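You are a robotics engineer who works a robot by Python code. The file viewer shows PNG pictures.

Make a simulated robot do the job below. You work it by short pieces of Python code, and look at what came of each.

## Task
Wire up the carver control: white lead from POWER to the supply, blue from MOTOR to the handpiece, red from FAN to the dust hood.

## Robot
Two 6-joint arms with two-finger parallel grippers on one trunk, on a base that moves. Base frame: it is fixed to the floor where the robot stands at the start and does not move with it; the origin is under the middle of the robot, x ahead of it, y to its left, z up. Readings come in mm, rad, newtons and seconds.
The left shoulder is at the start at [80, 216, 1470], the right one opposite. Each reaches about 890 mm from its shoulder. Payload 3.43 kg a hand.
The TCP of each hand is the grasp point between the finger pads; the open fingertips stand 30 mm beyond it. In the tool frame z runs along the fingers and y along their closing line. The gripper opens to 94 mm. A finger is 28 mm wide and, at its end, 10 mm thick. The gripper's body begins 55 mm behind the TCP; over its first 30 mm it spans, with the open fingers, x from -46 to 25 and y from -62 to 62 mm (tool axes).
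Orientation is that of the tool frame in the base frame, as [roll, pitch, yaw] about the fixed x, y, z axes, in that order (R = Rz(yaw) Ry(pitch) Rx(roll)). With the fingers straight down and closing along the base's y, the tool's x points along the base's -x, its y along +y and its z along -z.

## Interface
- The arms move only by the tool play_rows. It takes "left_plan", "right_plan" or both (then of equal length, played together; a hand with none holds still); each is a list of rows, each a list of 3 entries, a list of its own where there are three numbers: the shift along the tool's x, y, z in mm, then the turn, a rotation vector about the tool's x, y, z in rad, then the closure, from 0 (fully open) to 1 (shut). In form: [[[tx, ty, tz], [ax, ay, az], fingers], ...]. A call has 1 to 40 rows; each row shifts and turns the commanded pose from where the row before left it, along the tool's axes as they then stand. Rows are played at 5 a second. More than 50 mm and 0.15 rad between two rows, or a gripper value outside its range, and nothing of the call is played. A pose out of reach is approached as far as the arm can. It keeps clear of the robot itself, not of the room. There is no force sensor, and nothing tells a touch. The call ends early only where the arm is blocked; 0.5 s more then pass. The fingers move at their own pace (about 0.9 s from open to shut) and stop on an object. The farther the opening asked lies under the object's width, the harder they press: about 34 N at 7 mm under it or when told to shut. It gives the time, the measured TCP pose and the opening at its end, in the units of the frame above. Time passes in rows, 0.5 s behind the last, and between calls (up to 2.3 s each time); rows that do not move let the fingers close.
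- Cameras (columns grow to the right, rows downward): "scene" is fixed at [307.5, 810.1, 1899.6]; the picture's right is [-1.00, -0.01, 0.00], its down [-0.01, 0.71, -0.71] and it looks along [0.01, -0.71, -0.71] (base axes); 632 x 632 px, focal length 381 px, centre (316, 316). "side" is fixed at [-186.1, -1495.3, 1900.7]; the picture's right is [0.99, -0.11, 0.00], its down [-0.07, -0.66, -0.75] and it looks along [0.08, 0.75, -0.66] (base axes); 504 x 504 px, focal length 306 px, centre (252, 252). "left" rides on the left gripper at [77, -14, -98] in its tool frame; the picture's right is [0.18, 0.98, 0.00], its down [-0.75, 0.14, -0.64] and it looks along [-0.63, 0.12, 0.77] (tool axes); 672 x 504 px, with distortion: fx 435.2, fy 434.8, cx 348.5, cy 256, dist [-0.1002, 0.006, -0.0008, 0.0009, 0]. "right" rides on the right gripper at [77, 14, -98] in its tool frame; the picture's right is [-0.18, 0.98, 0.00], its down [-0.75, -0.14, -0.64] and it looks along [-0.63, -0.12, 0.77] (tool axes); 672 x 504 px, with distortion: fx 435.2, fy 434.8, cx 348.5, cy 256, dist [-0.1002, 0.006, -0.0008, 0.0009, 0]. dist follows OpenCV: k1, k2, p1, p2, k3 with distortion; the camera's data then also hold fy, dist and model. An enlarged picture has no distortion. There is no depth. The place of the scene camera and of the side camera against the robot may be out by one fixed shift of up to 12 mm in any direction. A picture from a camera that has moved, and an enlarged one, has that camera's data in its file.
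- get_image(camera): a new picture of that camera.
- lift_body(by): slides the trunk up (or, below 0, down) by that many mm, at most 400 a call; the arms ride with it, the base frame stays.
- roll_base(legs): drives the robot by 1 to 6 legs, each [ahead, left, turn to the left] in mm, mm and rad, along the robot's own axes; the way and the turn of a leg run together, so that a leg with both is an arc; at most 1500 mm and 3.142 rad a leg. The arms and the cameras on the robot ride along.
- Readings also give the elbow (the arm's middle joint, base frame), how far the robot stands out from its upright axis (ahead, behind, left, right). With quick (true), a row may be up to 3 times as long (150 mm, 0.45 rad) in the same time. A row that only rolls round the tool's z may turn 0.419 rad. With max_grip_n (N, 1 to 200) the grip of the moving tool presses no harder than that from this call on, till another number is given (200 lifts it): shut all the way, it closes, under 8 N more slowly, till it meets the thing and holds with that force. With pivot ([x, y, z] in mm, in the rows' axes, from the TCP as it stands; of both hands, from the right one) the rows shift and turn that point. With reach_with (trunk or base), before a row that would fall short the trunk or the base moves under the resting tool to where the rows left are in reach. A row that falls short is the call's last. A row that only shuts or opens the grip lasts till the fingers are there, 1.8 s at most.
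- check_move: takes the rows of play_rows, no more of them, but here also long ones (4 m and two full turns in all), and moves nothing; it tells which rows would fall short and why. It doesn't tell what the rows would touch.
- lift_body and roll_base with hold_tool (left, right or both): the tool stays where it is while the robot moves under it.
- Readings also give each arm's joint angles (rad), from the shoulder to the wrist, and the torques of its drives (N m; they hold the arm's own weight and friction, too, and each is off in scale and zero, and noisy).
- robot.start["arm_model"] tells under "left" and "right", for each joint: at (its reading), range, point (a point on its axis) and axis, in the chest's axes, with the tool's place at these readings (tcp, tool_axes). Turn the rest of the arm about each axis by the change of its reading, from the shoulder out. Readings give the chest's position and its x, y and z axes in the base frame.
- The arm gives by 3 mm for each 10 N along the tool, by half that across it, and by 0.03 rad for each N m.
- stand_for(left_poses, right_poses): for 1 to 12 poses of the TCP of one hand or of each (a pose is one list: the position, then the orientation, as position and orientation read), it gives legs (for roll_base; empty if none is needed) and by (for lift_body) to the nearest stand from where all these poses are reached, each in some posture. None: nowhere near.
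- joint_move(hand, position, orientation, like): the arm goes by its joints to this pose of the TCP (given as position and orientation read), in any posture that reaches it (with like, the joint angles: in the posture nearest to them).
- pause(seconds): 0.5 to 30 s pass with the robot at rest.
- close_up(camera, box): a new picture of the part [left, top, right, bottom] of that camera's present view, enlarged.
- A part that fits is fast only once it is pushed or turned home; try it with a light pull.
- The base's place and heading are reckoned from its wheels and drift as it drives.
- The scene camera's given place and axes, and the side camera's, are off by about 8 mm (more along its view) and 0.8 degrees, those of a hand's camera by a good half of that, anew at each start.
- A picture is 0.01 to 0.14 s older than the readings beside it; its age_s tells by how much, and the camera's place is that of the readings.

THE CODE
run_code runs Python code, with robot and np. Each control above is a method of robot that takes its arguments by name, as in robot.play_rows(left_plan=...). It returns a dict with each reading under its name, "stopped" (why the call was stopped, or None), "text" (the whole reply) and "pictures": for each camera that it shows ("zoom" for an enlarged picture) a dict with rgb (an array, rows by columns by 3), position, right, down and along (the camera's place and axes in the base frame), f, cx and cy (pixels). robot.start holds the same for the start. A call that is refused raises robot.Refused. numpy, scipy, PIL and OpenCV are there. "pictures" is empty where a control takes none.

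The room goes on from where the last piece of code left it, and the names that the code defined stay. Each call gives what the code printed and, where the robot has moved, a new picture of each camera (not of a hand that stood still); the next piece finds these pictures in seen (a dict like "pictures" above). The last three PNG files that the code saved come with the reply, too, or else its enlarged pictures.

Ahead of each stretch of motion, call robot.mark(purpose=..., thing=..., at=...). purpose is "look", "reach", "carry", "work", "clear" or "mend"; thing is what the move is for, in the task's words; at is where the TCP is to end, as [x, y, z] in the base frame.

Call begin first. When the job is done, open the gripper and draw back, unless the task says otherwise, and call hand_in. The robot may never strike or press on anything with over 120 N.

Request:
begin()

```text
The code runs in /workdir/runs/start0.
clock: 0.0
left_position: [440.6, 134.3, 999.1]
left_orientation: [3.14, -0.001, -3.141]
left_gripper_width: 94.0
left_joint angles: [-0.22, 0.075, 0.0, 1.911, 0.0, -1.986, 0.22]
left_joint torques: [-0.26, 13.1, 0.27, 4.5, 0.05, -0.06, 0.1]
left_elbow: [139.8, 202.8, 1111.0]
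right_position: [444.4, -262.7, 998.7]
right_orientation: [-3.14, 0.001, 3.141]
right_gripper_width: 93.9
right_joint angles: [0.131, 0.07, 0.0, 1.916, 0.0, -1.986, -0.131]
right_joint torques: [0.18, 9.66, -0.16, 6.96, -0.05, 0.0, 0.02]
right_elbow: [140.5, -222.0, 1110.1]
trunk travel left (down, up): [-801.0, 39.0]
robot x, y, heading: [-1.2, 1.1, -0.0]
stands out: [491.0, 332.0, 304.0, 326.0]
chest position: [-0.1, -0.1, 1469.0]
chest axes: [[1.0, 0.0, -0.0002], [0.0, 1.0, 0.0], [0.0002, 0.0, 1.0]]
at 0 s; pictures: scene, right, left, side
```

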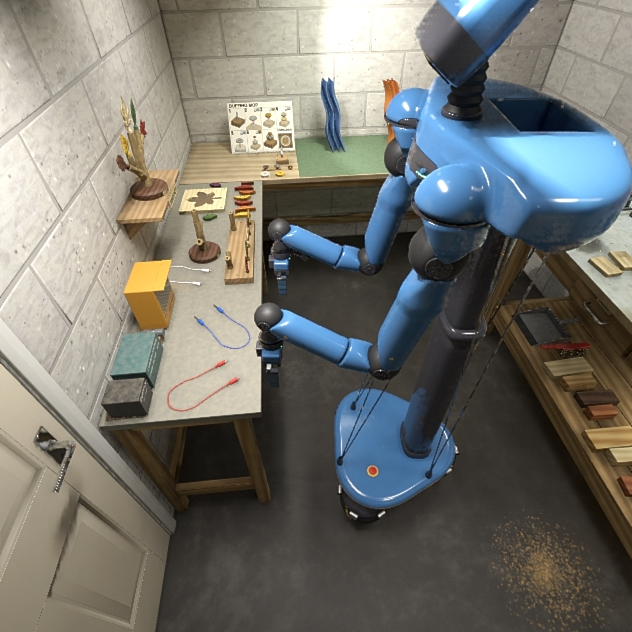

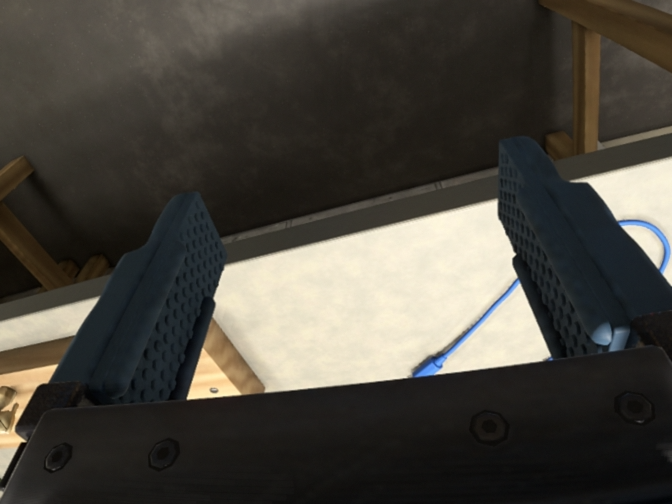

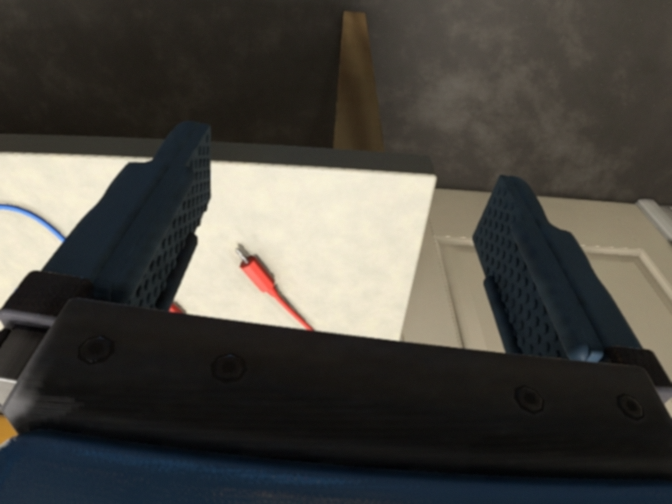

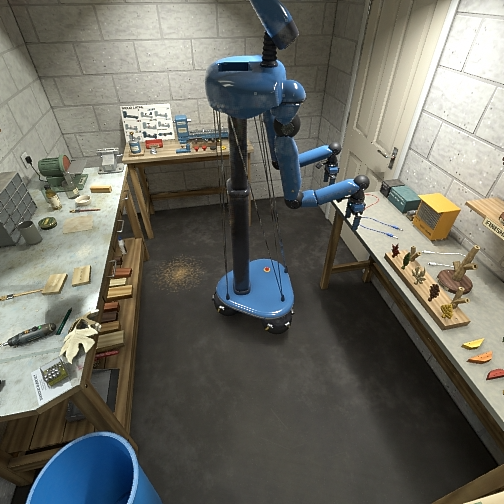

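```python
import json
print(robot.start.keys())
print(robot.start["arm_model"])
from PIL import Image
def zoom(cam, box, name):
    r = robot.close_up(camera=cam, box=box)
    p = r["pictures"]["zoom"]
    Image.fromarray(p["rgb"]).save(name)
    print(name, p["rgb"].shape, {k:(v if k!='rgb' else None) for k,v in p.items()})
    return p
z1 = zoom("scene",[90,240,270,420],"z1.png")
z2 = zoom("side",[350,160,490,300],"z2.png")
for k,p in robot.start["pictures"].items():
    print(k,{a:b for a,b in p.items() if a!='rgb'})
```

```text
dict_keys(['stopped', 'text', 'clock', 'left_position', 'left_orientation', 'left_gripper_width', 'left_joint angles', 'left_joint torques', 'left_elbow', 'right_position', 'right_orientation', 'right_gripper_width', 'right_joint angles', 'right_joint torques', 'right_elbow', 'trunk travel left (down, up)', 'robot x, y, heading', 'stands out', 'chest position', 'chest axes', 'pictures', 'arm_model'])
{'left': {'at': [-0.22009, 0.07435, 0.0, 1.91114, 0.0, -1.98549, 0.21991], 'range': [[-1.8675, 1.8675], [-1.15192, 2.16421], [0.0, 0.0], [0.03491, 2.56563], [-2.86234, 2.86234], [-2.00713, 2.00713], [-3.00197, 3.00197]], 'point': [[79.7, 215.7, 102.1], [79.7, 215.7, 0.2], [87.6, 213.9, -108.2], [142.1, 201.7, -358.5], [247.4, 178.2, -351.4], [440.3, 135.0, -264.3], [440.3, 135.0, -334.3]], 'axis': [[-0.0002, 0.0, 1.0], [-0.2182, -0.9759, 0.0], [0.0, 0.0, 0.0], [-0.2182, -0.9759, 0.0], [-0.8931, 0.1997, -0.4031], [-0.2182, -0.9759, -0.0001], [-0.0002, 0.0, 1.0]], 'slides': [False, False, False, False, False, False, False], 'tcp': [440.3, 135.0, -469.3], 'tool_axes': [[-1.0, 0.0, -0.0002], [0.0, 1.0, 0.0], [0.0002, 0.0, -1.0]]}, 'right': {'at': [0.13107, 0.07051, 0.0, 1.91585, -0.00035, -1.98601, -0.1316], 'range': [[-1.8675, 1.8675], [-1.15192, 2.16421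], [0.0, 0.0], [0.03491, 2.56563], [-2.86234, 2.86234], [-2.00713, 2.00713], [-3.00197, 3.00197]], 'point': [[79.7, -215.6, 102.1], [79.7, -215.6, 0.2], [87.3, -216.6, -108.2], [141.7, -223.8, -358.7], [248.7, -237.9, -351.5], [444.5, -263.7, -264.3], [444.6, -263.7, -334.3]], 'axis': [[0.0002, 0.0, -1.0], [-0.1308, -0.9914, 0.0], [0.0, 0.0, 0.0], [-0.1308, -0.9914, 0.0], [0.907, -0.1196, 0.4038], [-0.1309, -0.9914, 0.0002], [0.0003, -0.0003, -1.0]], 'slides': [False, False, False, False, False, False, False], 'tcp': [444.6, -263.8, -469.3], 'tool_axes': [[-1.0, -0.0003, -0.0003], [-0.0003, 1.0, -0.0003], [0.0003, -0.0003, -1.0]]}}
z1.png (632, 632, 3) {'position': array([ 307.5,  810.1, 1899.6]), 'right': array([-1.    , -0.0088,  0.    ]), 'down': array([-0.0063,  0.7089, -0.7052]), 'along': array([ 0.0062, -0.7052, -0.709 ]), 'f': 1336.9, 'cx': 793.5, 'cy': 266.8, 'age_s': 0.089, 'rgb': None}
z2.png (504, 504, 3) {'position': array([ -186.1, -1495.3,  1900.7]), 'right': array([ 0.9945, -0.1051,  0.    ]), 'down': array([-0.0694, -0.657 , -0.7507]), 'along': array([ 0.0789,  0.7466, -0.6606]), 'f': 1101.6, 'cx': -352.8, 'cy': 331.2, 'age_s': 0.092, 'rgb': None}
scene {'position': array([ 307.5,  810.1, 1899.6]), 'right': array([-1.    , -0.0088,  0.    ]), 'down': array([-0.0063,  0.7089, -0.7052]), 'along': array([ 0.0062, -0.7052, -0.709 ]), 'f': 380.8, 'cx': 316.0, 'cy': 316.0, 'age_s': 0.089}
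right {'position': array([ 368.2, -249.3, 1096.4]), 'right': array([1.842e-01, 9.829e-01, 5.000e-04]), 'down': array([ 0.7543, -0.1417,  0.6411]), 'along': array([ 0.6302, -0.1177, -0.7674]), 'f': 435.2, 'cx': 348.5, 'cy': 256.0, 'fy': 434.8, 'dist': array([-0.1002,  0.006 , -0.0008,  0.0009,  0.    ]), 'model': 'radial', 'age_s': 0.073}
left {'position': array([ 363.6,  121.5, 1097.3]), 'right': array([-1.843e-01,  9.829e-01, -3.000e-04]), 'down': array([0.7544, 0.1417, 0.641 ]), 'along': array([ 0.63  ,  0.1179, -0.7675]), 'f': 435.2, 'cx': 348.5, 'cy': 256.0, 'fy': 434.8, 'dist': array([-0.1002,  0.006 , -0.0008,  0.0009,  0.    ]), 'model': 'radial', 'age_s': 0.079}
side {'position': array([ -186.1, -1495.3,  1900.7]), 'right': array([ 0.9945, -0.1051,  0.    ]), 'down': array([-0.0694, -0.657 , -0.7507]), 'along': array([ 0.0789,  0.7466, -0.6606]), 'f': 306.0, 'cx': 252.0, 'cy': 252.0, 'age_s': 0.092}
at 0 s; pictures: z1.png, z2.png
```

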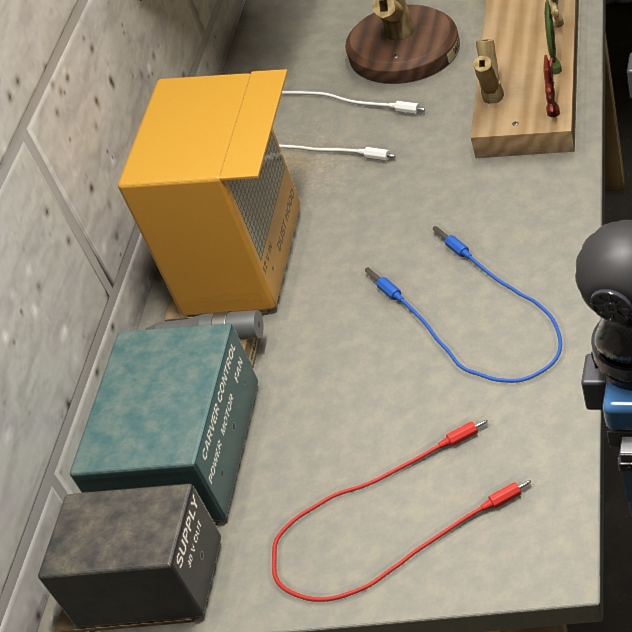

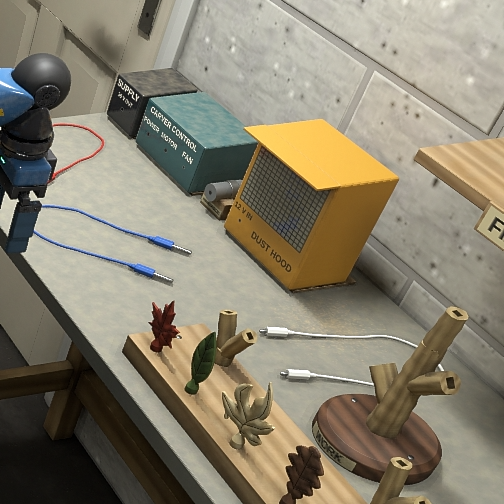

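```python
z3 = zoom("scene",[115,325,190,400],"z3.png")
z4 = zoom("side",[372,175,442,245],"z4.png")
z5 = zoom("scene",[160,255,235,330],"z5.png")
```

```text
z3.png (632, 632, 3) {'position': array([ 307.5,  810.1, 1899.6]), 'right': array([-1.    , -0.0088,  0.    ]), 'down': array([-0.0063,  0.7089, -0.7052]), 'along': array([ 0.0062, -0.7052, -0.709 ]), 'f': 3208.5, 'cx': 1693.8, 'cy': -75.8, 'age_s': 0.089, 'rgb': None}
z4.png (504, 504, 3) {'position': array([ -186.1, -1495.3,  1900.7]), 'right': array([ 0.9945, -0.1051,  0.    ]), 'down': array([-0.0694, -0.657 , -0.7507]), 'along': array([ 0.0789,  0.7466, -0.6606]), 'f': 2203.2, 'cx': -864.0, 'cy': 554.4, 'age_s': 0.092, 'rgb': None}
z5.png (632, 632, 3) {'position': array([ 307.5,  810.1, 1899.6]), 'right': array([-1.    , -0.0088,  0.    ]), 'down': array([-0.0063,  0.7089, -0.7052]), 'along': array([ 0.0062, -0.7052, -0.709 ]), 'f': 3208.5, 'cx': 1314.6, 'cy': 514.0, 'age_s': 0.089, 'rgb': None}
at 0 s; pictures: z3.png, z4.png, z5.png
```

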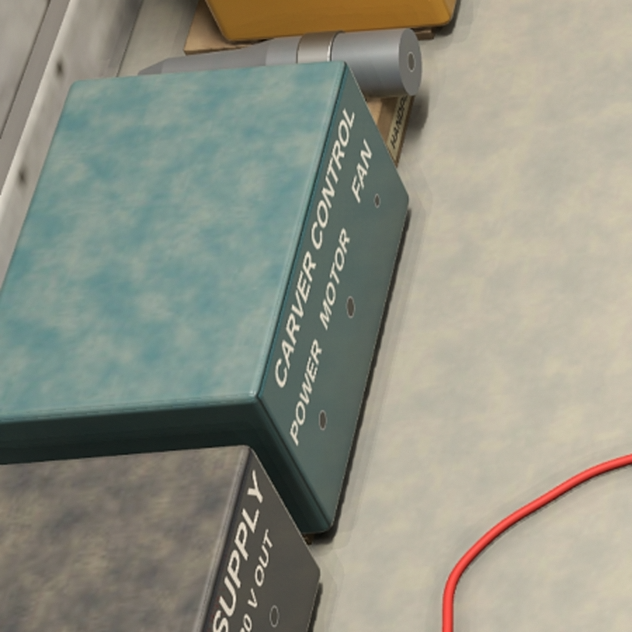

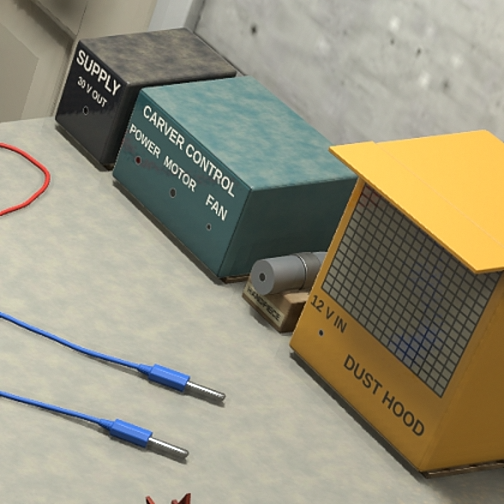

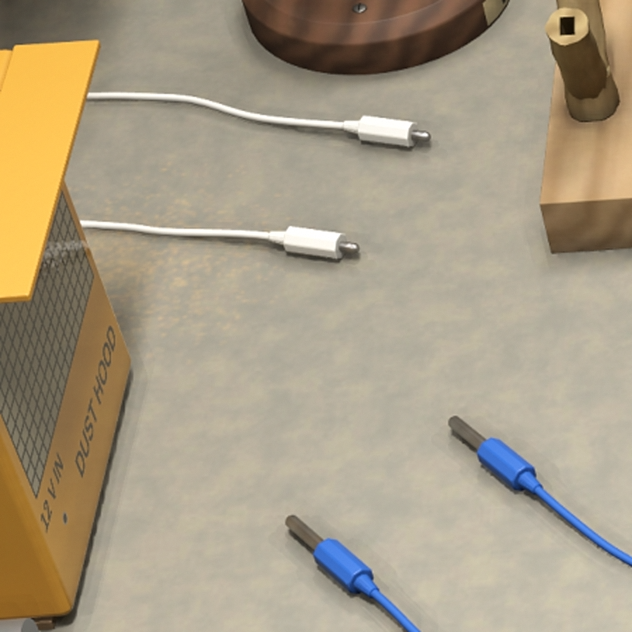

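```python
z6 = zoom("scene",[200,350,250,400],"z6.png")
z7 = zoom("side",[380,235,430,285],"z7.png")
z8 = zoom("scene",[125,370,185,430],"z8.png")
```

```text
z6.png (632, 632, 3) {'position': array([ 307.5,  810.1, 1899.6]), 'right': array([-1.    , -0.0088,  0.    ]), 'down': array([-0.0063,  0.7089, -0.7052]), 'along': array([ 0.0062, -0.7052, -0.709 ]), 'f': 4812.8, 'cx': 1466.2, 'cy': -429.8, 'age_s': 0.089, 'rgb': None}
z7.png (504, 504, 3) {'position': array([ -186.1, -1495.3,  1900.7]), 'right': array([ 0.9945, -0.1051,  0.    ]), 'down': array([-0.0694, -0.657 , -0.7507]), 'along': array([ 0.0789,  0.7466, -0.6606]), 'f': 3084.4, 'cx': -1290.2, 'cy': 171.4, 'age_s': 0.092, 'rgb': None}
z8.png (632, 632, 3) {'position': array([ 307.5,  810.1, 1899.6]), 'right': array([-1.    , -0.0088,  0.    ]), 'down': array([-0.0063,  0.7089, -0.7052]), 'along': array([ 0.0062, -0.7052, -0.709 ]), 'f': 4010.7, 'cx': 2011.9, 'cy': -568.8, 'age_s': 0.089, 'rgb': None}
at 0 s; pictures: z6.png, z7.png, z8.png
```

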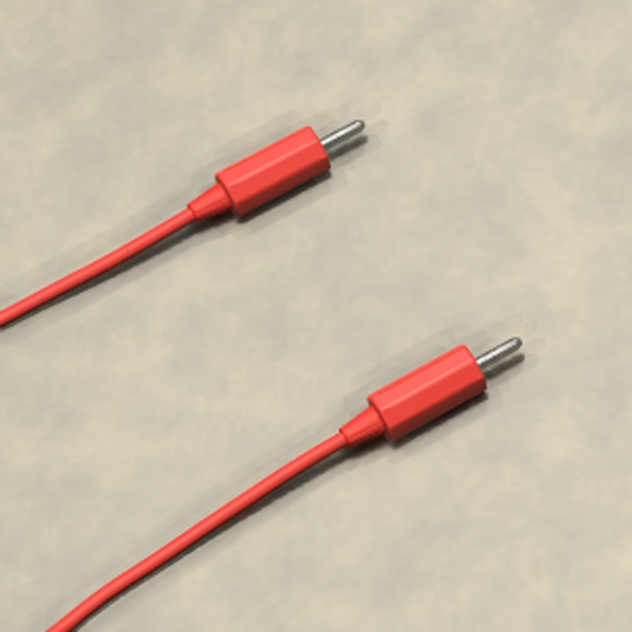

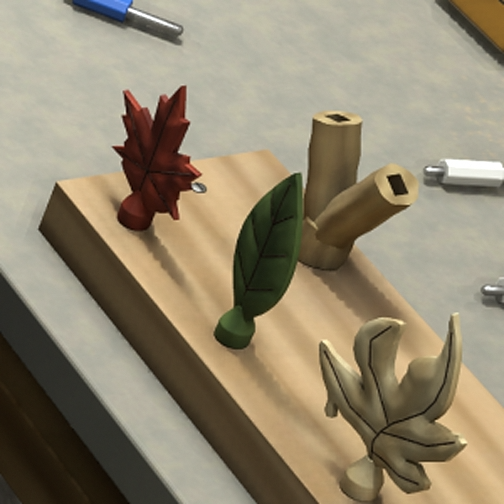

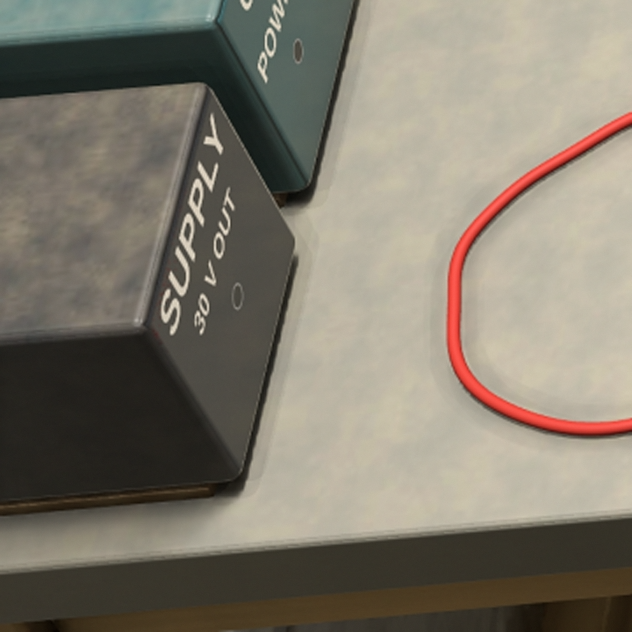

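```python
import cv2
from scipy.spatial.transform import Rotation as Rot
np.set_printoptions(precision=2, suppress=True, linewidth=150)
def ray(p,u,v):
    if 'dist' in p and p.get('dist') is not None and np.any(np.array(p['dist'])!=0):
        K=np.array([[p['f'],0,p['cx']],[0,p.get('fy',p['f']),p['cy']],[0,0,1.]])
        x,y=cv2.undistortPointsIter(np.array([[[u,v]]],float),K,np.array(p['dist'],float),None,None,(3,50,1e-9))[0,0]
    else:
        x=(u-p['cx'])/p['f']; y=(v-p['cy'])/p.get('fy',p['f'])
    d=np.array(p['along'])+x*np.array(p['right'])+y*np.array(p['down'])
    return np.array(p['position'],float), d/np.linalg.norm(d)
def proj(p,X):
    X=np.atleast_2d(X)-np.array(p['position'])
    c=np.stack([X@p['right'],X@p['down'],X@p['along']],1)
    K=np.array([[p['f'],0,p['cx']],[0,p.get('fy',p['f']),p['cy']],[0,0,1.]])
    d=np.array(p['dist'],float) if p.get('dist') is not None else np.zeros(5)
    return cv2.projectPoints(c,np.zeros(3),np.zeros(3),K,d)[0][:,0]
def tri(*obs):
    A=np.zeros((3,3));b=np.zeros(3);R=[]
    for p,u,v in obs:
        o,d=ray(p,u,v);M=np.eye(3)-np.outer(d,d);A+=M;b+=M@o;R.append((o,M))
    X=np.linalg.solve(A,b)
    return X,[round(float(np.linalg.norm(M@(X-o))),2) for o,M in R]
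def onz(p,u,v,z):
    o,d=ray(p,u,v);return o+d*(z-o[2])/d[2]
S={'supply':((z8,237.5,296.5),(z4,85.5,111)),
'power':((z3,322.5,420),(z4,138,160)),
'motor':((z3,350.5,307),(z4,172.5,192)),
'fan':((z3,377,200.5),(z4,208.5,227)),
'hand':((z3,411,61),(z4,261.5,277)),
'hood':((z5,65,518),(z4,321,333)),
'blue1tip':((z5,289,519),(z4,224,399)),
'blue2tip':((z5,452,420),(z4,187,455)),
'blue1rear':((z5,376,593),(z4,139,368)),
'blue2rear':((z5,538,488),(z4,100,423)),
'w1tip':((z5,359,248),(z2,259,331)),
'w2tip':((z5,430,136),(z2,280,374)),
'w1rear':((z5,270,236),(z2,296,333)),
'w2rear':((z5,345,126),(z2,316,377)),
}
for k,v in S.items(): print(k,tri(*v))
L=robot.start['pictures']['left'];Rr=robot.start['pictures']['right']
print('red tip',tri((z6,521,342),(L,238,246)))
print('blue rear',tri((z5,538,488),(Rr,447,354)))
print('table corner',tri((z1,600,604),(L,437,175)))
```

```text
supply (array([842.58, 160.29, 885.41]), [7.57, 7.57])
power (array([851.3 ,  72.89, 886.7 ]), [7.31, 7.31])
motor (array([856.59,  18.51, 887.68]), [7.21, 7.21])
fan (array([862.12, -36.52, 887.65]), [6.88, 6.88])
hand (array([ 869.64, -112.86,  888.76]), [6.46, 6.46])
hood (array([ 877.76, -192.34,  889.29]), [6.41, 6.41])
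blue1tip (array([ 793.21, -224.94,  856.36]), [6.55, 6.55])
blue2tip (array([ 731.05, -289.96,  857.86]), [6.73, 6.73])
blue1rear (array([ 744.35, -179.25,  856.18]), [7.57, 7.57])
blue2rear (array([ 682.67, -244.99,  857.54]), [7.1, 7.1])
w1tip (array([ 800.99, -412.55,  859.33]), [6.07, 6.07])
w2tip (array([ 782.94, -500.81,  860.19]), [5.74, 5.74])
w1rear (array([ 849.24, -422.9 ,  859.24]), [7.47, 7.47])
w2rear (array([ 829.6 , -510.56,  858.92]), [5.82, 5.82])
red tip (array([555.69,  79.49, 874.95]), [4.43, 4.43])
blue rear (array([ 669.27, -222.67,  874.86]), [0.02, 0.02])
table corner (array([481.49, 197.86, 865.46]), [0.16, 0.16])
at 0 s; pictures: none, as the robot has not moved
```

```python
g1 = zoom("scene",[232,300,322,390],"g1.png")
g2 = zoom("side",[325,165,390,230],"g2.png")
g3 = zoom("side",[410,225,504,319],"g3.png")
```

```text
g1.png (632, 632, 3) {'position': array([ 307.5,  810.1, 1899.6]), 'right': array([-1.  , -0.01,  0.  ]), 'down': array([-0.01,  0.71, -0.71]), 'along': array([ 0.01, -0.71, -0.71]), 'f': 2673.8, 'cx': 589.9, 'cy': 112.4, 'age_s': 0.089, 'rgb': None}
g2.png (504, 504, 3) {'position': array([ -186.1, -1495.3,  1900.7]), 'right': array([ 0.99, -0.11,  0.  ]), 'down': array([-0.07, -0.66, -0.75]), 'along': array([ 0.08,  0.75, -0.66]), 'f': 2372.6, 'cx': -566.0, 'cy': 674.6, 'age_s': 0.092, 'rgb': None}
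g3.png (504, 504, 3) {'position': array([ -186.1, -1495.3,  1900.7]), 'right': array([ 0.99, -0.11,  0.  ]), 'down': array([-0.07, -0.66, -0.75]), 'along': array([ 0.08,  0.75, -0.66]), 'f': 1640.7, 'cx': -847.1, 'cy': 144.8, 'age_s': 0.092, 'rgb': None}
at 0 s; pictures: g1.png, g2.png, g3.png
```

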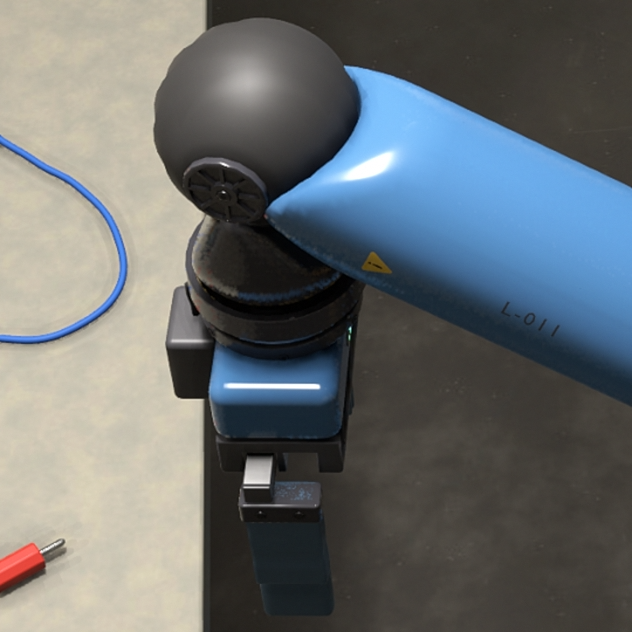

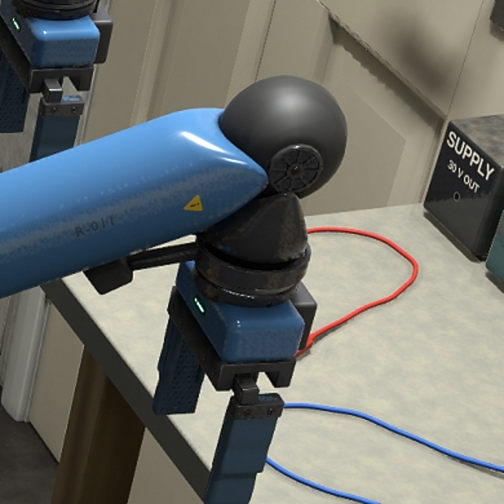

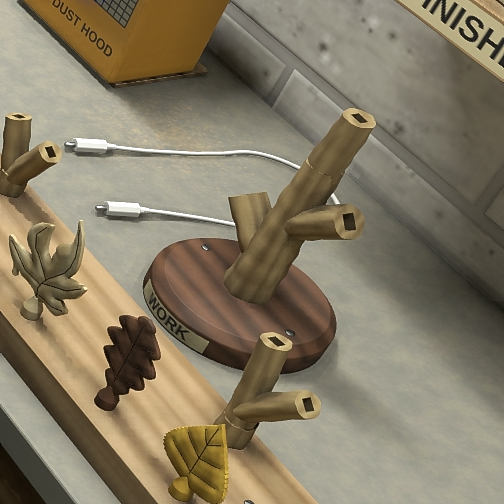

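```python
g4 = zoom("left",[200,220,320,310],"g4.png")
g5 = zoom("left",[20,110,300,320],"g5.png")
g6 = zoom("scene",[245,215,325,295],"g6.png")
```

```text
g4.png (506, 672, 3) {'position': array([ 363.6,  121.5, 1097.3]), 'right': array([-0.18,  0.98, -0.  ]), 'down': array([0.75, 0.14, 0.64]), 'along': array([ 0.63,  0.12, -0.77]), 'f': 2394.3, 'cx': 829.1, 'cy': 202.1, 'age_s': 0.079, 'rgb': None}
g5.png (506, 672, 3) {'position': array([ 363.6,  121.5, 1097.3]), 'right': array([-0.18,  0.98, -0.  ]), 'down': array([0.75, 0.14, 0.64]), 'along': array([ 0.63,  0.12, -0.77]), 'f': 949.9, 'cx': 778.0, 'cy': 350.1, 'age_s': 0.079, 'rgb': None}
g6.png (632, 632, 3) {'position': array([ 307.5,  810.1, 1899.6]), 'right': array([-1.  , -0.01,  0.  ]), 'down': array([-0.01,  0.71, -0.71]), 'along': array([ 0.01, -0.71, -0.71]), 'f': 3008.0, 'cx': 560.9, 'cy': 797.9, 'age_s': 0.089, 'rgb': None}
at 0 s; pictures: g4.png, g5.png, g6.png
```

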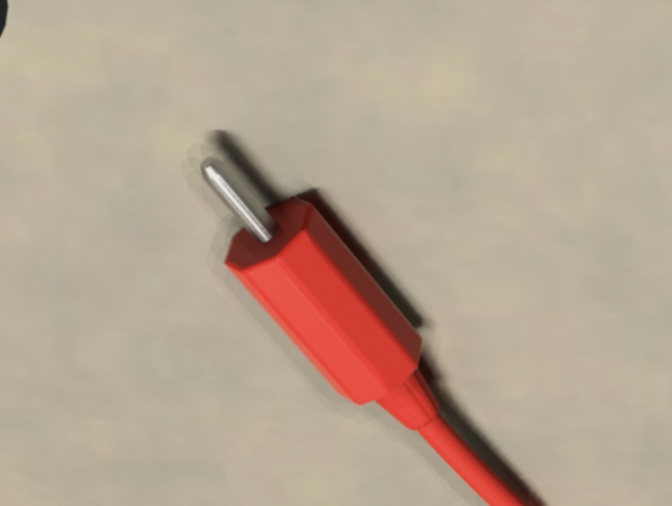

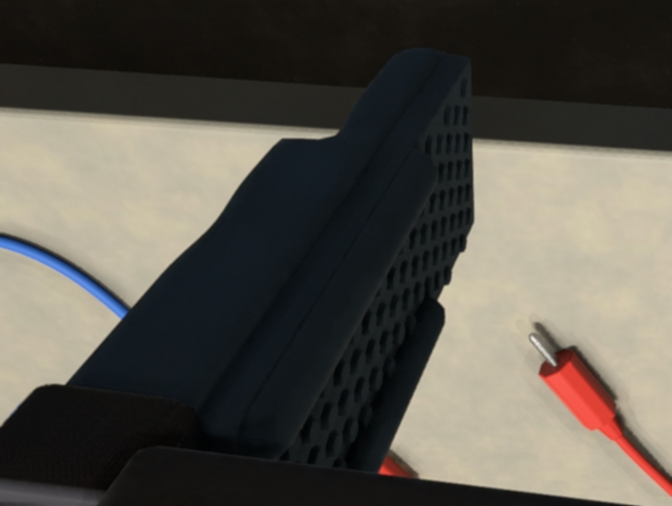

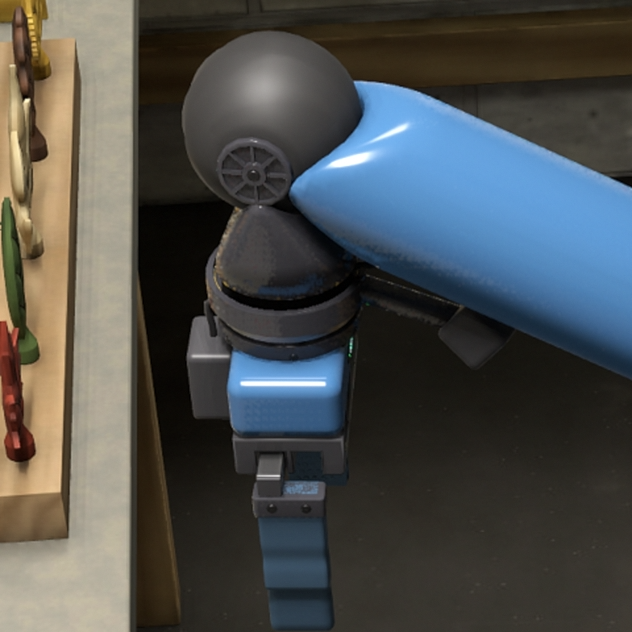

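```python
from scipy.optimize import least_squares
AM=robot.start['arm_model']
def Rm(rpy): return Rot.from_euler('xyz',rpy).as_matrix()
def rpy(R): return Rot.from_matrix(R).as_euler('xyz')
def rv(v): return Rot.from_rotvec(v).as_matrix()
def fk(hand,q):
    m=AM[hand];R=np.eye(3);t=np.zeros(3);pts=[]
    for i in range(7):
        p=np.array(m['point'][i]);a=np.array(m['axis'][i]);pts.append(R@p+t)
        if np.linalg.norm(a)<.5: continue
        Ri=rv(a/np.linalg.norm(a)*(q[i]-m['at'][i]))
        t=R@(p-Ri@p)+t;R=R@Ri
    return R@np.array(m['tcp'])+t, R@np.array(m['tool_axes']).T, np.array(pts)
IDX=[0,1,3,4,5,6]
def ik(hand,P,R,chest,q0,head=0.):
    Rc=rv([0,0,head]);Pc=Rc.T@(np.array(P)-chest);Rt=Rc.T@R
    def f(x):
        q=np.zeros(7);q[IDX]=x;p,r,_=fk(hand,q)
        return np.r_[p-Pc,200*Rot.from_matrix(r@Rt.T).as_rotvec()]
    s=least_squares(f,np.array(q0)[IDX],method='lm');q=np.zeros(7);q[IDX]=s.x
    rg=np.array(AM[hand]['range']);mar=np.minimum(q-rg[:,0],rg[:,1]-q)[IDX]
    pts=fk(hand,q)[2]@Rc.T+chest
    return q,np.linalg.norm(s.fun),mar.min(),pts
def toolR(az,th):
    # az: heading of plug tip; th: tilt of the fingers toward the tip
    f=np.array([np.cos(az),np.sin(az),0]);u=np.array([0,0,1.])
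    z=np.sin(th)*f-np.cos(th)*u;x=-np.cos(th)*f-np.sin(th)*u
    return np.stack([x,np.cross(z,x),z],1)
print(rpy(toolR(0,0)))
SC=robot.start['pictures']['scene'];SI=robot.start['pictures']['side']
P={'hood top front L':((z1,260,175),(z2,243,128)),'hood top front R':((z1,288,70),(z2,318,190)),
'hood top back R':((z1,160,79),(z2,399,180)),'ctl top front L':((z3,258,398),(z4,141,94)),'ctl top front R':((z3,347,62),(z4,249,190)),
'sup top front L':((z8,147,326),(z4,78,39)),'sup top front R':((z8,206,83),(z4,130,83)),'hood bottom L':((z5,72,615),(z4,291,350)),
'hood bottom R':((z5,132,368),(z4,425,476)),'rack corner L back':((z5,541,204),(z7,268,150)),'twig top':((z5,566,25),(z7,394,184)),
'work top':((z1,383,8),(g3,349,221))}
for k,v in P.items(): print(k,tri(*v))
for uv in [(108,146),(170,153),(250,152),(285,160),(305,170),(340,203),(235,225),(150,210),(64,146),(96,208)]: print(uv,onz(g3,*uv,858))
red=[(440,443),(400,468),(360,487),(335,494),(290,520),(275,545),(276,575),(295,596),(325,600),(370,585),(420,548),(485,507)]
blue=[(402,298),(430,330),(460,366),(495,380),(530,376),(558,352),(553,320),(530,298),(500,280),(470,256)]
for n,c in (('red',red),('blue',blue)):
    X=np.array([onz(z1,*uv,862) for uv in c]);print(n,X[:,:2].round().tolist(),np.linalg.norm(np.diff(X,axis=0),axis=1).sum())
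for uv in [(365,124),(322,148),(225,198),(522,342),(478,368),(378,420)]: print(uv,onz(z6,*uv,866))
```

```text
[3.14 0.   3.14]
hood top front L (array([ 839.77, -167.77, 1043.04]), [5.44, 5.44])
hood top front R (array([ 858.23, -335.3 , 1044.  ]), [5.29, 5.29])
hood top back R (array([ 988.86, -320.23, 1041.84]), [4.02, 4.02])
ctl top front L (array([851.33,  99.48, 936.55]), [6.78, 6.78])
ctl top front R (array([866.08, -64.31, 940.9 ]), [5.82, 5.82])
sup top front L (array([839.07, 201.57, 935.1 ]), [7.69, 7.69])
sup top front R (array([849.57, 119.46, 935.57]), [8.03, 8.03])
hood bottom L (array([ 878.08, -166.86,  854.04]), [7.43, 7.43])
hood bottom R (array([ 896.12, -330.58,  854.64]), [8.66, 8.66])
rack corner L back (array([ 706.64, -416.44,  885.37]), [6.58, 6.58])
twig top (array([ 704.13, -500.73,  935.07]), [10.7, 10.7])
work top (array([ 867.63, -629.24,  943.77]), [32.2, 32.2])
(108, 146) [ 851.28 -415.08  858.  ]
(170, 153) [ 904.8  -430.92  858.  ]
(250, 152) [ 981.78 -437.61  858.  ]
(285, 160) [1007.98 -451.92  858.  ]
(305, 170) [1018.   -467.22  858.  ]
(340, 203) [1021.62 -513.26  858.  ]
(235, 225) [ 907.62 -530.55  858.  ]
(150, 210) [ 841.64 -503.66  858.  ]
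(64, 146) [ 809.22 -410.64  858.  ]
(96, 208) [ 793.64 -495.91  858.  ]
red [[657.0, 22.0], [689.0, 52.0], [722.0, 74.0], [743.0, 82.0], [777.0, 111.0], [784.0, 138.0], [774.0, 169.0], [751.0, 190.0], [724.0, 194.0], [688.0, 179.0], [652.0, 140.0], [600.0, 95.0]] 430.74568537385915
blue [[735.0, -171.0], [696.0, -125.0], [655.0, -76.0], [617.0, -58.0], [582.0, -64.0], [558.0, -96.0], [569.0, -141.0], [598.0, -172.0], [635.0, -199.0], [674.0, -236.0]] 429.8016761488388
(365, 124) [613.97  -3.04 866.  ]
(322, 148) [624.2    5.27 866.  ]
(225, 198) [647.23  22.36 866.  ]
(522, 342) [560.69  68.56 866.  ]
(478, 368) [570.92  76.88 866.  ]
(378, 420) [594.19  93.31 866.  ]
at 0 s; pictures: none, as the robot has not moved
```

```python
D=np.radians
def tcp_for(face,az,th,back=2.5,drop=5.0):
    # face: centre of the plug body's front face; finger front corner 'back' mm behind it, rear corner 'drop' mm below the axis
    R=toolR(az,th);f=np.array([np.cos(az),np.sin(az),0])
    fc=R@np.array([-14,0,30.]);rc=R@np.array([14,0,30.])
    p=np.array(face,float)-f*(back+fc@f);p[2]=face[2]-drop-rc[2]
    return p,R
def qseed(hand,P,R,chest,az):
    sh=chest+np.array([80,216 if hand=='left' else -216,0]);w=P-205*R[:,2]
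    a=np.arctan2(w[1]-sh[1],w[0]-sh[0]);rel=(az-a+np.pi)%(2*np.pi)-np.pi
    s=1 if hand=='left' else -1
    return np.array([s*a,0.6,0,1.2,0,-1.7,rel])
poses={
'A':('right',(810,-414,862),168,8),'POWER':('right',(851,73,887),6,8),
'B':('left',(800,-385,862),-85,8),'SUP':('left',(843,160,886),6,8),
'b1':('right',(772,-205,862),-43,20),'MOT':('right',(857,18,887),6,20),
'b2':('right',(710,-270,862),-43,28),'HAND':('right',(870,-113,888),6,28),
'r1':('left',(624,5,862),-143,12),'FAN':('left',(862,-36,887),6,12),
'r2':('left',(571,77,862),-143,33),'HOOD':('left',(878,-192,889),6,33)}
def evalstand(bx,by,cz,poses=poses,verbose=False):
    ch=np.array([bx,by,cz],float);out=[]
    for k,(h,face,az,th) in poses.items():
        p,R=tcp_for(face,D(az),D(th));q,e,m,pts=ik(h,p,R,ch,qseed(h,p,R,ch,D(az)))
        out.append((m if e<1 else -e/100,k))
        if verbose: print(k,h,p,q,round(e,1),round(m,2),'elbow',pts[3])
    return sorted(out)[:3]
for bx in (220,260,300,340):
  for by in (-260,-210,-160):
    for cz in (1300,1360,1420):
        print(bx,by,cz,[(round(m,2),k) for m,k in evalstand(bx,by,cz)])
```

```text
220 -260 1300 [(np.float64(-0.58), 'POWER'), (np.float64(-0.56), 'r2'), (np.float64(-0.46), 'A')]
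220 -260 1360 [(np.float64(-0.72), 'POWER'), (np.float64(-0.45), 'A'), (np.float64(-0.39), 'r2')]
220 -260 1420 [(np.float64(-0.9), 'POWER'), (np.float64(-0.44), 'A'), (np.float64(-0.43), 'MOT')]
220 -210 1300 [(np.float64(-0.57), 'r2'), (np.float64(-0.36), 'A'), (np.float64(-0.32), 'POWER')]
220 -210 1360 [(np.float64(-0.46), 'POWER'), (np.float64(-0.39), 'r2'), (np.float64(-0.36), 'A')]
220 -210 1420 [(np.float64(-0.64), 'POWER'), (np.float64(-0.35), 'A'), (np.float64(-0.21), 'r2')]
220 -160 1300 [(np.float64(-0.55), 'r2'), (np.float64(-0.3), 'r1'), (np.float64(-0.27), 'A')]
220 -160 1360 [(np.float64(-0.38), 'r2'), (np.float64(-0.27), 'A'), (np.float64(-0.22), 'POWER')]
220 -160 1420 [(np.float64(-0.4), 'POWER'), (np.float64(-0.26), 'A'), (np.float64(-0.22), 'B')]
260 -260 1300 [(np.float64(-0.61), 'r2'), (np.float64(-0.47), 'A'), (np.float64(-0.39), 'POWER')]
260 -260 1360 [(np.float64(-0.52), 'POWER'), (np.float64(-0.46), 'A'), (np.float64(-0.42), 'r2')]
260 -260 1420 [(np.float64(-0.7), 'POWER'), (np.float64(-0.45), 'A'), (np.float64(-0.24), 'r2')]
260 -210 1300 [(np.float64(-0.61), 'r2'), (np.float64(-0.37), 'A'), (np.float64(-0.34), 'r1')]
260 -210 1360 [(np.float64(-0.43), 'r2'), (np.float64(-0.36), 'A'), (np.float64(-0.26), 'POWER')]
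260 -210 1420 [(np.float64(-0.44), 'POWER'), (np.float64(-0.35), 'A'), (np.float64(-0.24), 'r2')]
260 -160 1300 [(np.float64(-0.58), 'r2'), (np.float64(-0.32), 'r1'), (np.float64(-0.26), 'A')]
260 -160 1360 [(np.float64(-0.41), 'r2'), (np.float64(-0.26), 'A'), (np.float64(-0.13), 'r1')]
260 -160 1420 [(np.float64(-0.26), 'A'), (np.float64(-0.23), 'r2'), (np.float64(-0.19), 'POWER')]
300 -260 1300 [(np.float64(-1.92), 'b2'), (np.float64(-0.63), 'r2'), (np.float64(-0.48), 'A')]
300 -260 1360 [(np.float64(-1.82), 'b2'), (np.float64(-0.47), 'A'), (np.float64(-0.45), 'r2')]
300 -260 1420 [(np.float64(-1.73), 'b2'), (np.float64(-0.52), 'POWER'), (np.float64(-0.46), 'A')]
300 -210 1300 [(np.float64(-0.63), 'r2'), (np.float64(-0.37), 'A'), (np.float64(-0.36), 'r1')]
300 -210 1360 [(np.float64(-0.45), 'r2'), (np.float64(-0.36), 'A'), (np.float64(-0.16), 'r1')]
300 -210 1420 [(np.float64(-0.36), 'A'), (np.float64(-0.26), 'r2'), (np.float64(-0.25), 'POWER')]
300 -160 1300 [(np.float64(-0.61), 'r2'), (np.float64(-0.34), 'r1'), (np.float64(-0.26), 'A')]
300 -160 1360 [(np.float64(-0.42), 'r2'), (np.float64(-0.25), 'A'), (np.float64(-0.13), 'r1')]
300 -160 1420 [(np.float64(-0.25), 'A'), (np.float64(-0.24), 'r2'), (np.float64(0.06), 'r1')]
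340 -260 1300 [(np.float64(-1.86), 'b2'), (np.float64(-1.84), 'b1'), (np.float64(-0.65), 'r2')]
340 -260 1360 [(np.float64(-1.77), 'b1'), (np.float64(-1.75), 'b2'), (np.float64(-0.49), 'A')]
340 -260 1420 [(np.float64(-1.71), 'b1'), (np.float64(-1.65), 'b2'), (np.float64(-0.48), 'A')]
340 -210 1300 [(np.float64(-1.94), 'b2'), (np.float64(-0.65), 'r2'), (np.float64(-0.37), 'A')]
340 -210 1360 [(np.float64(-1.83), 'b2'), (np.float64(-0.46), 'r2'), (np.float64(-0.37), 'A')]
340 -210 1420 [(np.float64(-1.73), 'b2'), (np.float64(-0.36), 'A'), (np.float64(-0.27), 'r2')]
340 -160 1300 [(np.float64(-0.63), 'r2'), (np.float64(-0.33), 'r1'), (np.float64(-0.25), 'A')]
340 -160 1360 [(np.float64(-0.43), 'r2'), (np.float64(-0.24), 'A'), (np.float64(-0.12), 'r1')]
340 -160 1420 [(np.float64(-0.24), 'r2'), (np.float64(-0.24), 'A'), (np.float64(0.07), 'r1')]
at 0 s; pictures: none, as the robot has not moved
```

```python
def qseed(hand,P,R,chest,az):
    sh=chest+np.array([80,216 if hand=='left' else -216,0]);w=P-205*R[:,2]
    a=np.arctan2(w[1]-sh[1],w[0]-sh[0]);rel=(az-a+np.pi)%(2*np.pi)-np.pi
    s=1 if hand=='left' else -1
    return np.array([s*a,0.6,0,1.2,0,-1.7,s*rel])
for bx in (260,300,340):
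  for by in (-260,-220,-180):
    for cz in (1300,1360,1420):
        print(bx,by,cz,[(round(float(m),2),k) for m,k in evalstand(bx,by,cz)])
evalstand(320,-230,1340,verbose=True)
```

```text
260 -260 1300 [(-0.61, 'r2'), (-0.39, 'POWER'), (-0.35, 'r1')]
260 -260 1360 [(-0.52, 'POWER'), (-0.42, 'r2'), (-0.16, 'r1')]
260 -260 1420 [(-0.7, 'POWER'), (-0.24, 'r2'), (-0.24, 'MOT')]
260 -220 1300 [(-0.61, 'r2'), (-0.34, 'r1'), (-0.17, 'POWER')]
260 -220 1360 [(-0.43, 'r2'), (-0.31, 'POWER'), (-0.15, 'r1')]
260 -220 1420 [(-0.49, 'POWER'), (-0.24, 'r2'), (-0.03, 'MOT')]
260 -180 1300 [(-0.6, 'r2'), (-0.33, 'r1'), (-0.1, 'A')]
260 -180 1360 [(-0.42, 'r2'), (-0.14, 'r1'), (-0.11, 'POWER')]
260 -180 1420 [(-0.29, 'POWER'), (-0.23, 'r2'), (0.02, 'A')]
300 -260 1300 [(-0.63, 'r2'), (-0.37, 'r1'), (-0.21, 'POWER')]
300 -260 1360 [(-0.45, 'r2'), (-0.34, 'POWER'), (-0.17, 'r1')]
300 -260 1420 [(-0.52, 'POWER'), (-0.26, 'r2'), (-0.05, 'MOT')]
300 -220 1300 [(-0.64, 'r2'), (-0.36, 'r1'), (-0.16, 'A')]
300 -220 1360 [(-0.45, 'r2'), (-0.16, 'r1'), (-0.13, 'POWER')]
300 -220 1420 [(-0.3, 'POWER'), (-0.26, 'r2'), (0.03, 'r1')]
300 -180 1300 [(-0.62, 'r2'), (-0.34, 'r1'), (-0.17, 'A')]
300 -180 1360 [(-0.44, 'r2'), (-0.14, 'r1'), (0.0, 'A')]
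300 -180 1420 [(-0.25, 'r2'), (-0.1, 'POWER'), (0.01, 'A')]
340 -260 1300 [(-0.65, 'r2'), (-0.38, 'r1'), (-0.21, 'A')]
340 -260 1360 [(-0.46, 'r2'), (-0.18, 'POWER'), (-0.17, 'r1')]
340 -260 1420 [(-0.35, 'POWER'), (-0.27, 'r2'), (0.03, 'r1')]
340 -220 1300 [(-0.65, 'r2'), (-0.36, 'r1'), (-0.22, 'A')]
340 -220 1360 [(-0.46, 'r2'), (-0.15, 'r1'), (-0.05, 'A')]
340 -220 1420 [(-0.27, 'r2'), (-0.13, 'POWER'), (0.04, 'r1')]
340 -180 1300 [(-0.64, 'r2'), (-0.34, 'r1'), (-0.22, 'A')]
340 -180 1360 [(-0.45, 'r2'), (-0.13, 'r1'), (-0.05, 'A')]
340 -180 1420 [(-0.26, 'r2'), (0.01, 'A'), (0.06, 'r1')]
A right [ 830.09 -418.27  888.66] [-0.05  0.32  0.    1.63  0.04 -2.09 -2.87] 0.0 -0.08 elbow [ 549.62 -438.67 1008.24]
POWER right [830.57  70.85 913.66] [-0.91  1.14  0.    0.22 -0.1  -1.24  0.83] 4.2 0.18 elbow [ 612.29 -174.61 1221.51]
B left [ 798.21 -364.54  888.66] [-0.68  0.47  0.    1.4   0.1  -1.77 -0.78] 0.0 0.23 elbow [ 551.8  -137.9  1033.05]
SUP left [822.57 157.85 912.66] [ 0.41  0.27  0.    1.79  0.04 -1.92 -0.28] 0.0 0.08 elbow [ 520.2    37.3  1000.24]
b1 right [ 753.05 -187.33  889.98] [-0.79  0.24  0.    1.72 -0.37 -1.92  1.41] 0.0 0.08 elbow [ 485.5  -358.8   996.95]
MOT right [831.23  15.29 914.98] [-0.9   0.7   0.    1.06 -0.25 -1.51  0.78] 0.0 0.5 elbow [ 562.66 -241.44 1086.27]
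b2 right [ 688.83 -250.26  890.06] [-0.87 -0.01  0.    1.99 -0.53 -1.96  1.41] 0.0 0.05 elbow [ 422.15 -418.98  977.56]
HAND right [ 841.21 -116.03  916.06] [-0.75  0.36  0.    1.59 -0.28 -1.55  0.59] 0.0 0.46 elbow [ 518.83 -335.64 1013.96]
r1 left [641.91  18.5  889.26] [ 0.21 -0.15  0.    2.2   0.11 -2.24 -2.64] 0.0 -0.23 elbow [383.52 -17.82 976.22]
FAN left [839.69 -38.34 914.26] [-0.07  0.19  0.    1.9  -0.04 -1.88  0.16] 0.0 0.13 elbow [503.28 -21.76 990.96]
r2 left [595.42  95.4  889.79] [ 0.56 -0.03  0.    1.98  0.08 -2.53 -3.  ] 0.0 -0.52 elbow [422.73  -0.12 976.85]
HOOD left [ 847.59 -195.2   916.79] [-0.52  0.13  0.    1.88 -0.32 -1.53  0.56] 0.0 0.48 elbow [473.7  -56.61 985.96]
at 0 s; pictures: none, as the robot has not moved
```

```python
pA={'A':poses['A']}
for bx in (250,280,300):
    for by in (-200,-220,-240):
        print(bx,by,end=' ');evalstand(bx,by,1469,pA,True)
p2=dict(poses);del p2['A']
p2['B']=('right',)+p2['B'][1:];p2['SUP']=('right',)+p2['SUP'][1:]
for bx in (260,290,320):
  for by in (-20,20,60):
    for cz in (1430,1469,1500):
        print(bx,by,cz,[(round(float(m),2),k) for m,k in evalstand(bx,by,cz,p2)])
evalstand(290,20,1469,p2,True)
```

```text
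250 -200 A right [ 830.09 -418.27  888.66] [ 0.02  0.55  0.    0.86  0.03 -1.55 -2.95] 0.0 0.05 elbow [ 550.53 -419.27 1179.47]
250 -220 A right [ 830.09 -418.27  888.66] [-0.02  0.55  0.    0.86  0.03 -1.54 -2.91] 0.0 0.09 elbow [ 550.58 -430.91 1179.52]
250 -240 A right [ 830.09 -418.27  888.66] [-0.06  0.55  0.    0.85  0.04 -1.54 -2.88] 0.0 0.13 elbow [ 551.27 -442.5  1180.32]
280 -200 A right [ 830.09 -418.27  888.66] [ 0.02  0.43  0.    1.06  0.03 -1.62 -2.95] 0.0 0.05 elbow [ 544.65 -418.86 1155.35]
280 -220 A right [ 830.09 -418.27  888.66] [-0.02  0.43  0.    1.06  0.03 -1.62 -2.91] 0.0 0.09 elbow [ 544.69 -431.44 1155.38]
280 -240 A right [ 830.09 -418.27  888.66] [-0.06  0.43  0.    1.05  0.04 -1.62 -2.87] 0.0 0.13 elbow [ 545.35 -443.97 1155.96]
300 -200 A right [ 830.09 -418.27  888.66] [ 0.02  0.36  0.    1.16  0.03 -1.66 -2.95] 0.0 0.05 elbow [ 542.44 -418.59 1143.27]
300 -220 A right [ 830.09 -418.27  888.66] [-0.02  0.36  0.    1.16  0.03 -1.66 -2.91] 0.0 0.09 elbow [ 542.48 -431.79 1143.31]
300 -240 A right [ 830.09 -418.27  888.66] [-0.07  0.36  0.    1.16  0.04 -1.66 -2.87] 0.0 0.14 elbow [ 543.15 -444.94 1143.79]
260 -20 1430 [(-0.07, 'r2'), (0.16, 'r1'), (0.38, 'B')]
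260 -20 1469 [(-0.09, 'SUP'), (0.04, 'r2'), (0.28, 'r1')]
260 -20 1500 [(-0.22, 'SUP'), (-0.13, 'HOOD'), (0.14, 'r2')]
260 20 1430 [(-0.02, 'r2'), (-0.01, 'HOOD'), (0.19, 'r1')]
260 20 1469 [(-0.18, 'HOOD'), (0.09, 'r2'), (0.31, 'r1')]
260 20 1500 [(-0.33, 'HOOD'), (-0.05, 'SUP'), (0.18, 'r2')]
260 60 1430 [(-0.22, 'HOOD'), (0.04, 'r2'), (0.22, 'r1')]
260 60 1469 [(-0.39, 'HOOD'), (0.15, 'r2'), (0.34, 'r1')]
260 60 1500 [(-0.54, 'HOOD'), (0.24, 'r2'), (0.44, 'r1')]
290 -20 1430 [(-0.07, 'r2'), (0.16, 'r1'), (0.35, 'B')]
290 -20 1469 [(0.04, 'r2'), (0.28, 'r1'), (0.47, 'B')]
290 -20 1500 [(-0.07, 'SUP'), (0.14, 'r2'), (0.32, 'HOOD')]
290 20 1430 [(-0.01, 'r2'), (0.18, 'r1'), (0.37, 'B')]
290 20 1469 [(-0.04, 'HOOD'), (0.1, 'r2'), (0.3, 'r1')]
290 20 1500 [(-0.19, 'HOOD'), (0.19, 'r2'), (0.4, 'r1')]
290 60 1430 [(-0.09, 'HOOD'), (0.04, 'r2'), (0.21, 'r1')]
290 60 1469 [(-0.26, 'HOOD'), (0.15, 'r2'), (0.33, 'r1')]
290 60 1500 [(-0.4, 'HOOD'), (0.24, 'r2'), (0.43, 'r1')]
320 -20 1430 [(-0.06, 'r2'), (0.16, 'r1'), (0.32, 'B')]
320 -20 1469 [(0.05, 'r2'), (0.28, 'r1'), (0.44, 'B')]
320 -20 1500 [(0.14, 'r2'), (0.38, 'r1'), (0.5, 'SUP')]
320 20 1430 [(0.0, 'r2'), (0.19, 'r1'), (0.34, 'B')]
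320 20 1469 [(0.11, 'r2'), (0.3, 'r1'), (0.47, 'B')]
320 20 1500 [(-0.06, 'HOOD'), (0.2, 'r2'), (0.4, 'r1')]
320 60 1430 [(0.06, 'r2'), (0.21, 'r1'), (0.37, 'B')]
320 60 1469 [(-0.13, 'HOOD'), (0.17, 'r2'), (0.33, 'r1')]
320 60 1500 [(-0.28, 'HOOD'), (0.25, 'r2'), (0.43, 'r1')]
POWER right [830.57  70.85 913.66] [-0.55  0.44  0.    1.11 -0.06 -1.43  0.45] 0.0 0.58 elbow [ 531.51  -97.1  1158.02]
B right [ 798.21 -364.54  888.66] [ 0.32  0.27  0.    1.3  -0.13 -1.51  1.17] 0.0 0.49 elbow [ 494.24 -236.71 1129.32]
SUP right [822.57 157.85 912.66] [-0.69  0.62  0.    0.81 -0.08 -1.32  0.6 ] 0.0 0.69 elbow [ 555.64  -42.16 1196.07]
b1 right [ 753.05 -187.33  889.98] [-0.17 -0.05  0.    1.67 -0.28 -1.4   0.93] 0.0 0.6 elbow [ 387.36 -192.67 1105.33]
MOT right [831.23  15.29 914.98] [-0.48  0.24  0.    1.39 -0.13 -1.3   0.39] 0.0 0.7 elbow [ 478.31 -139.24 1126.06]
b2 right [ 688.83 -250.26  890.06] [-0.04 -0.29  0.    1.85 -0.36 -1.23  0.86] 0.0 0.72 elbow [ 301.62 -198.63 1111.32]
HAND right [ 841.21 -116.03  916.06] [-0.18  0.07  0.    1.57 -0.04 -1.16  0.09] 0.0 0.85 elbow [ 431.41 -184.23 1110.34]
r1 left [641.91  18.5  889.26] [-0.56  0.01  0.    1.62  0.2  -1.71 -1.92] 0.0 0.3 elbow [ 405.26  213.44 1107.27]
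FAN left [839.69 -38.34 914.26] [-0.58  0.46  0.    1.08 -0.13 -1.38  0.7 ] 0.0 0.63 elbow [ 532.17  129.89 1160.72]
r2 left [595.42  95.4  889.79] [-0.23 -0.08  0.    1.64  0.46 -1.91 -2.19] 0.0 0.1 elbow [ 375.96  234.2  1104.9 ]
HOOD left [ 847.59 -195.2   916.79] [-0.88  0.88  0.    0.22 -0.64 -0.85  1.35] 4.3 0.18 elbow [ 563.82    2.5  1267.5 ]
at 0 s; pictures: none, as the robot has not moved
```

```python
h1 = zoom("scene",[150,320,470,600],"h1.png")
h2 = zoom("side",[200,180,480,420],"h2.png")
h3 = zoom("scene",[175,190,275,290],"h3.png")
for n,uv in {'leg foot':(265,500),'base front':(335,440),'base FL':(360,515),'base FR':(345,400)}.items(): print(n,onz(SC,*uv,0),onz(SC,*uv,150))
```

```text
h1.png (632, 632, 3) {'position': array([ 307.5,  810.1, 1899.6]), 'right': array([-1.  , -0.01,  0.  ]), 'down': array([-0.01,  0.71, -0.71]), 'along': array([ 0.01, -0.71, -0.71]), 'f': 752.0, 'cx': 327.9, 'cy': 31.6, 'age_s': 0.089, 'rgb': None}
h2.png (504, 504, 3) {'position': array([ -186.1, -1495.3,  1900.7]), 'right': array([ 0.99, -0.11,  0.  ]), 'down': array([-0.07, -0.66, -0.75]), 'along': array([ 0.08,  0.75, -0.66]), 'f': 550.8, 'cx': 93.6, 'cy': 165.6, 'age_s': 0.092, 'rgb': None}
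h3.png (632, 632, 3) {'position': array([ 307.5,  810.1, 1899.6]), 'right': array([-1.  , -0.01,  0.  ]), 'down': array([-0.01,  0.71, -0.71]), 'along': array([ 0.01, -0.71, -0.71]), 'f': 2406.4, 'cx': 891.1, 'cy': 796.3, 'age_s': 0.089, 'rgb': None}
leg foot [555.56 155.96   0.  ] [535.98 207.62 150.  ]
base front [ 214.92 -150.8     0.  ] [222.23 -74.92 150.  ]
base FL [108.93 218.18   0.  ] [124.61 264.92 150.  ]
base FR [ 150.74 -397.25    0.  ] [ 163.12 -301.91  150.  ]
at 0 s; pictures: h1.png, h2.png, h3.png
```

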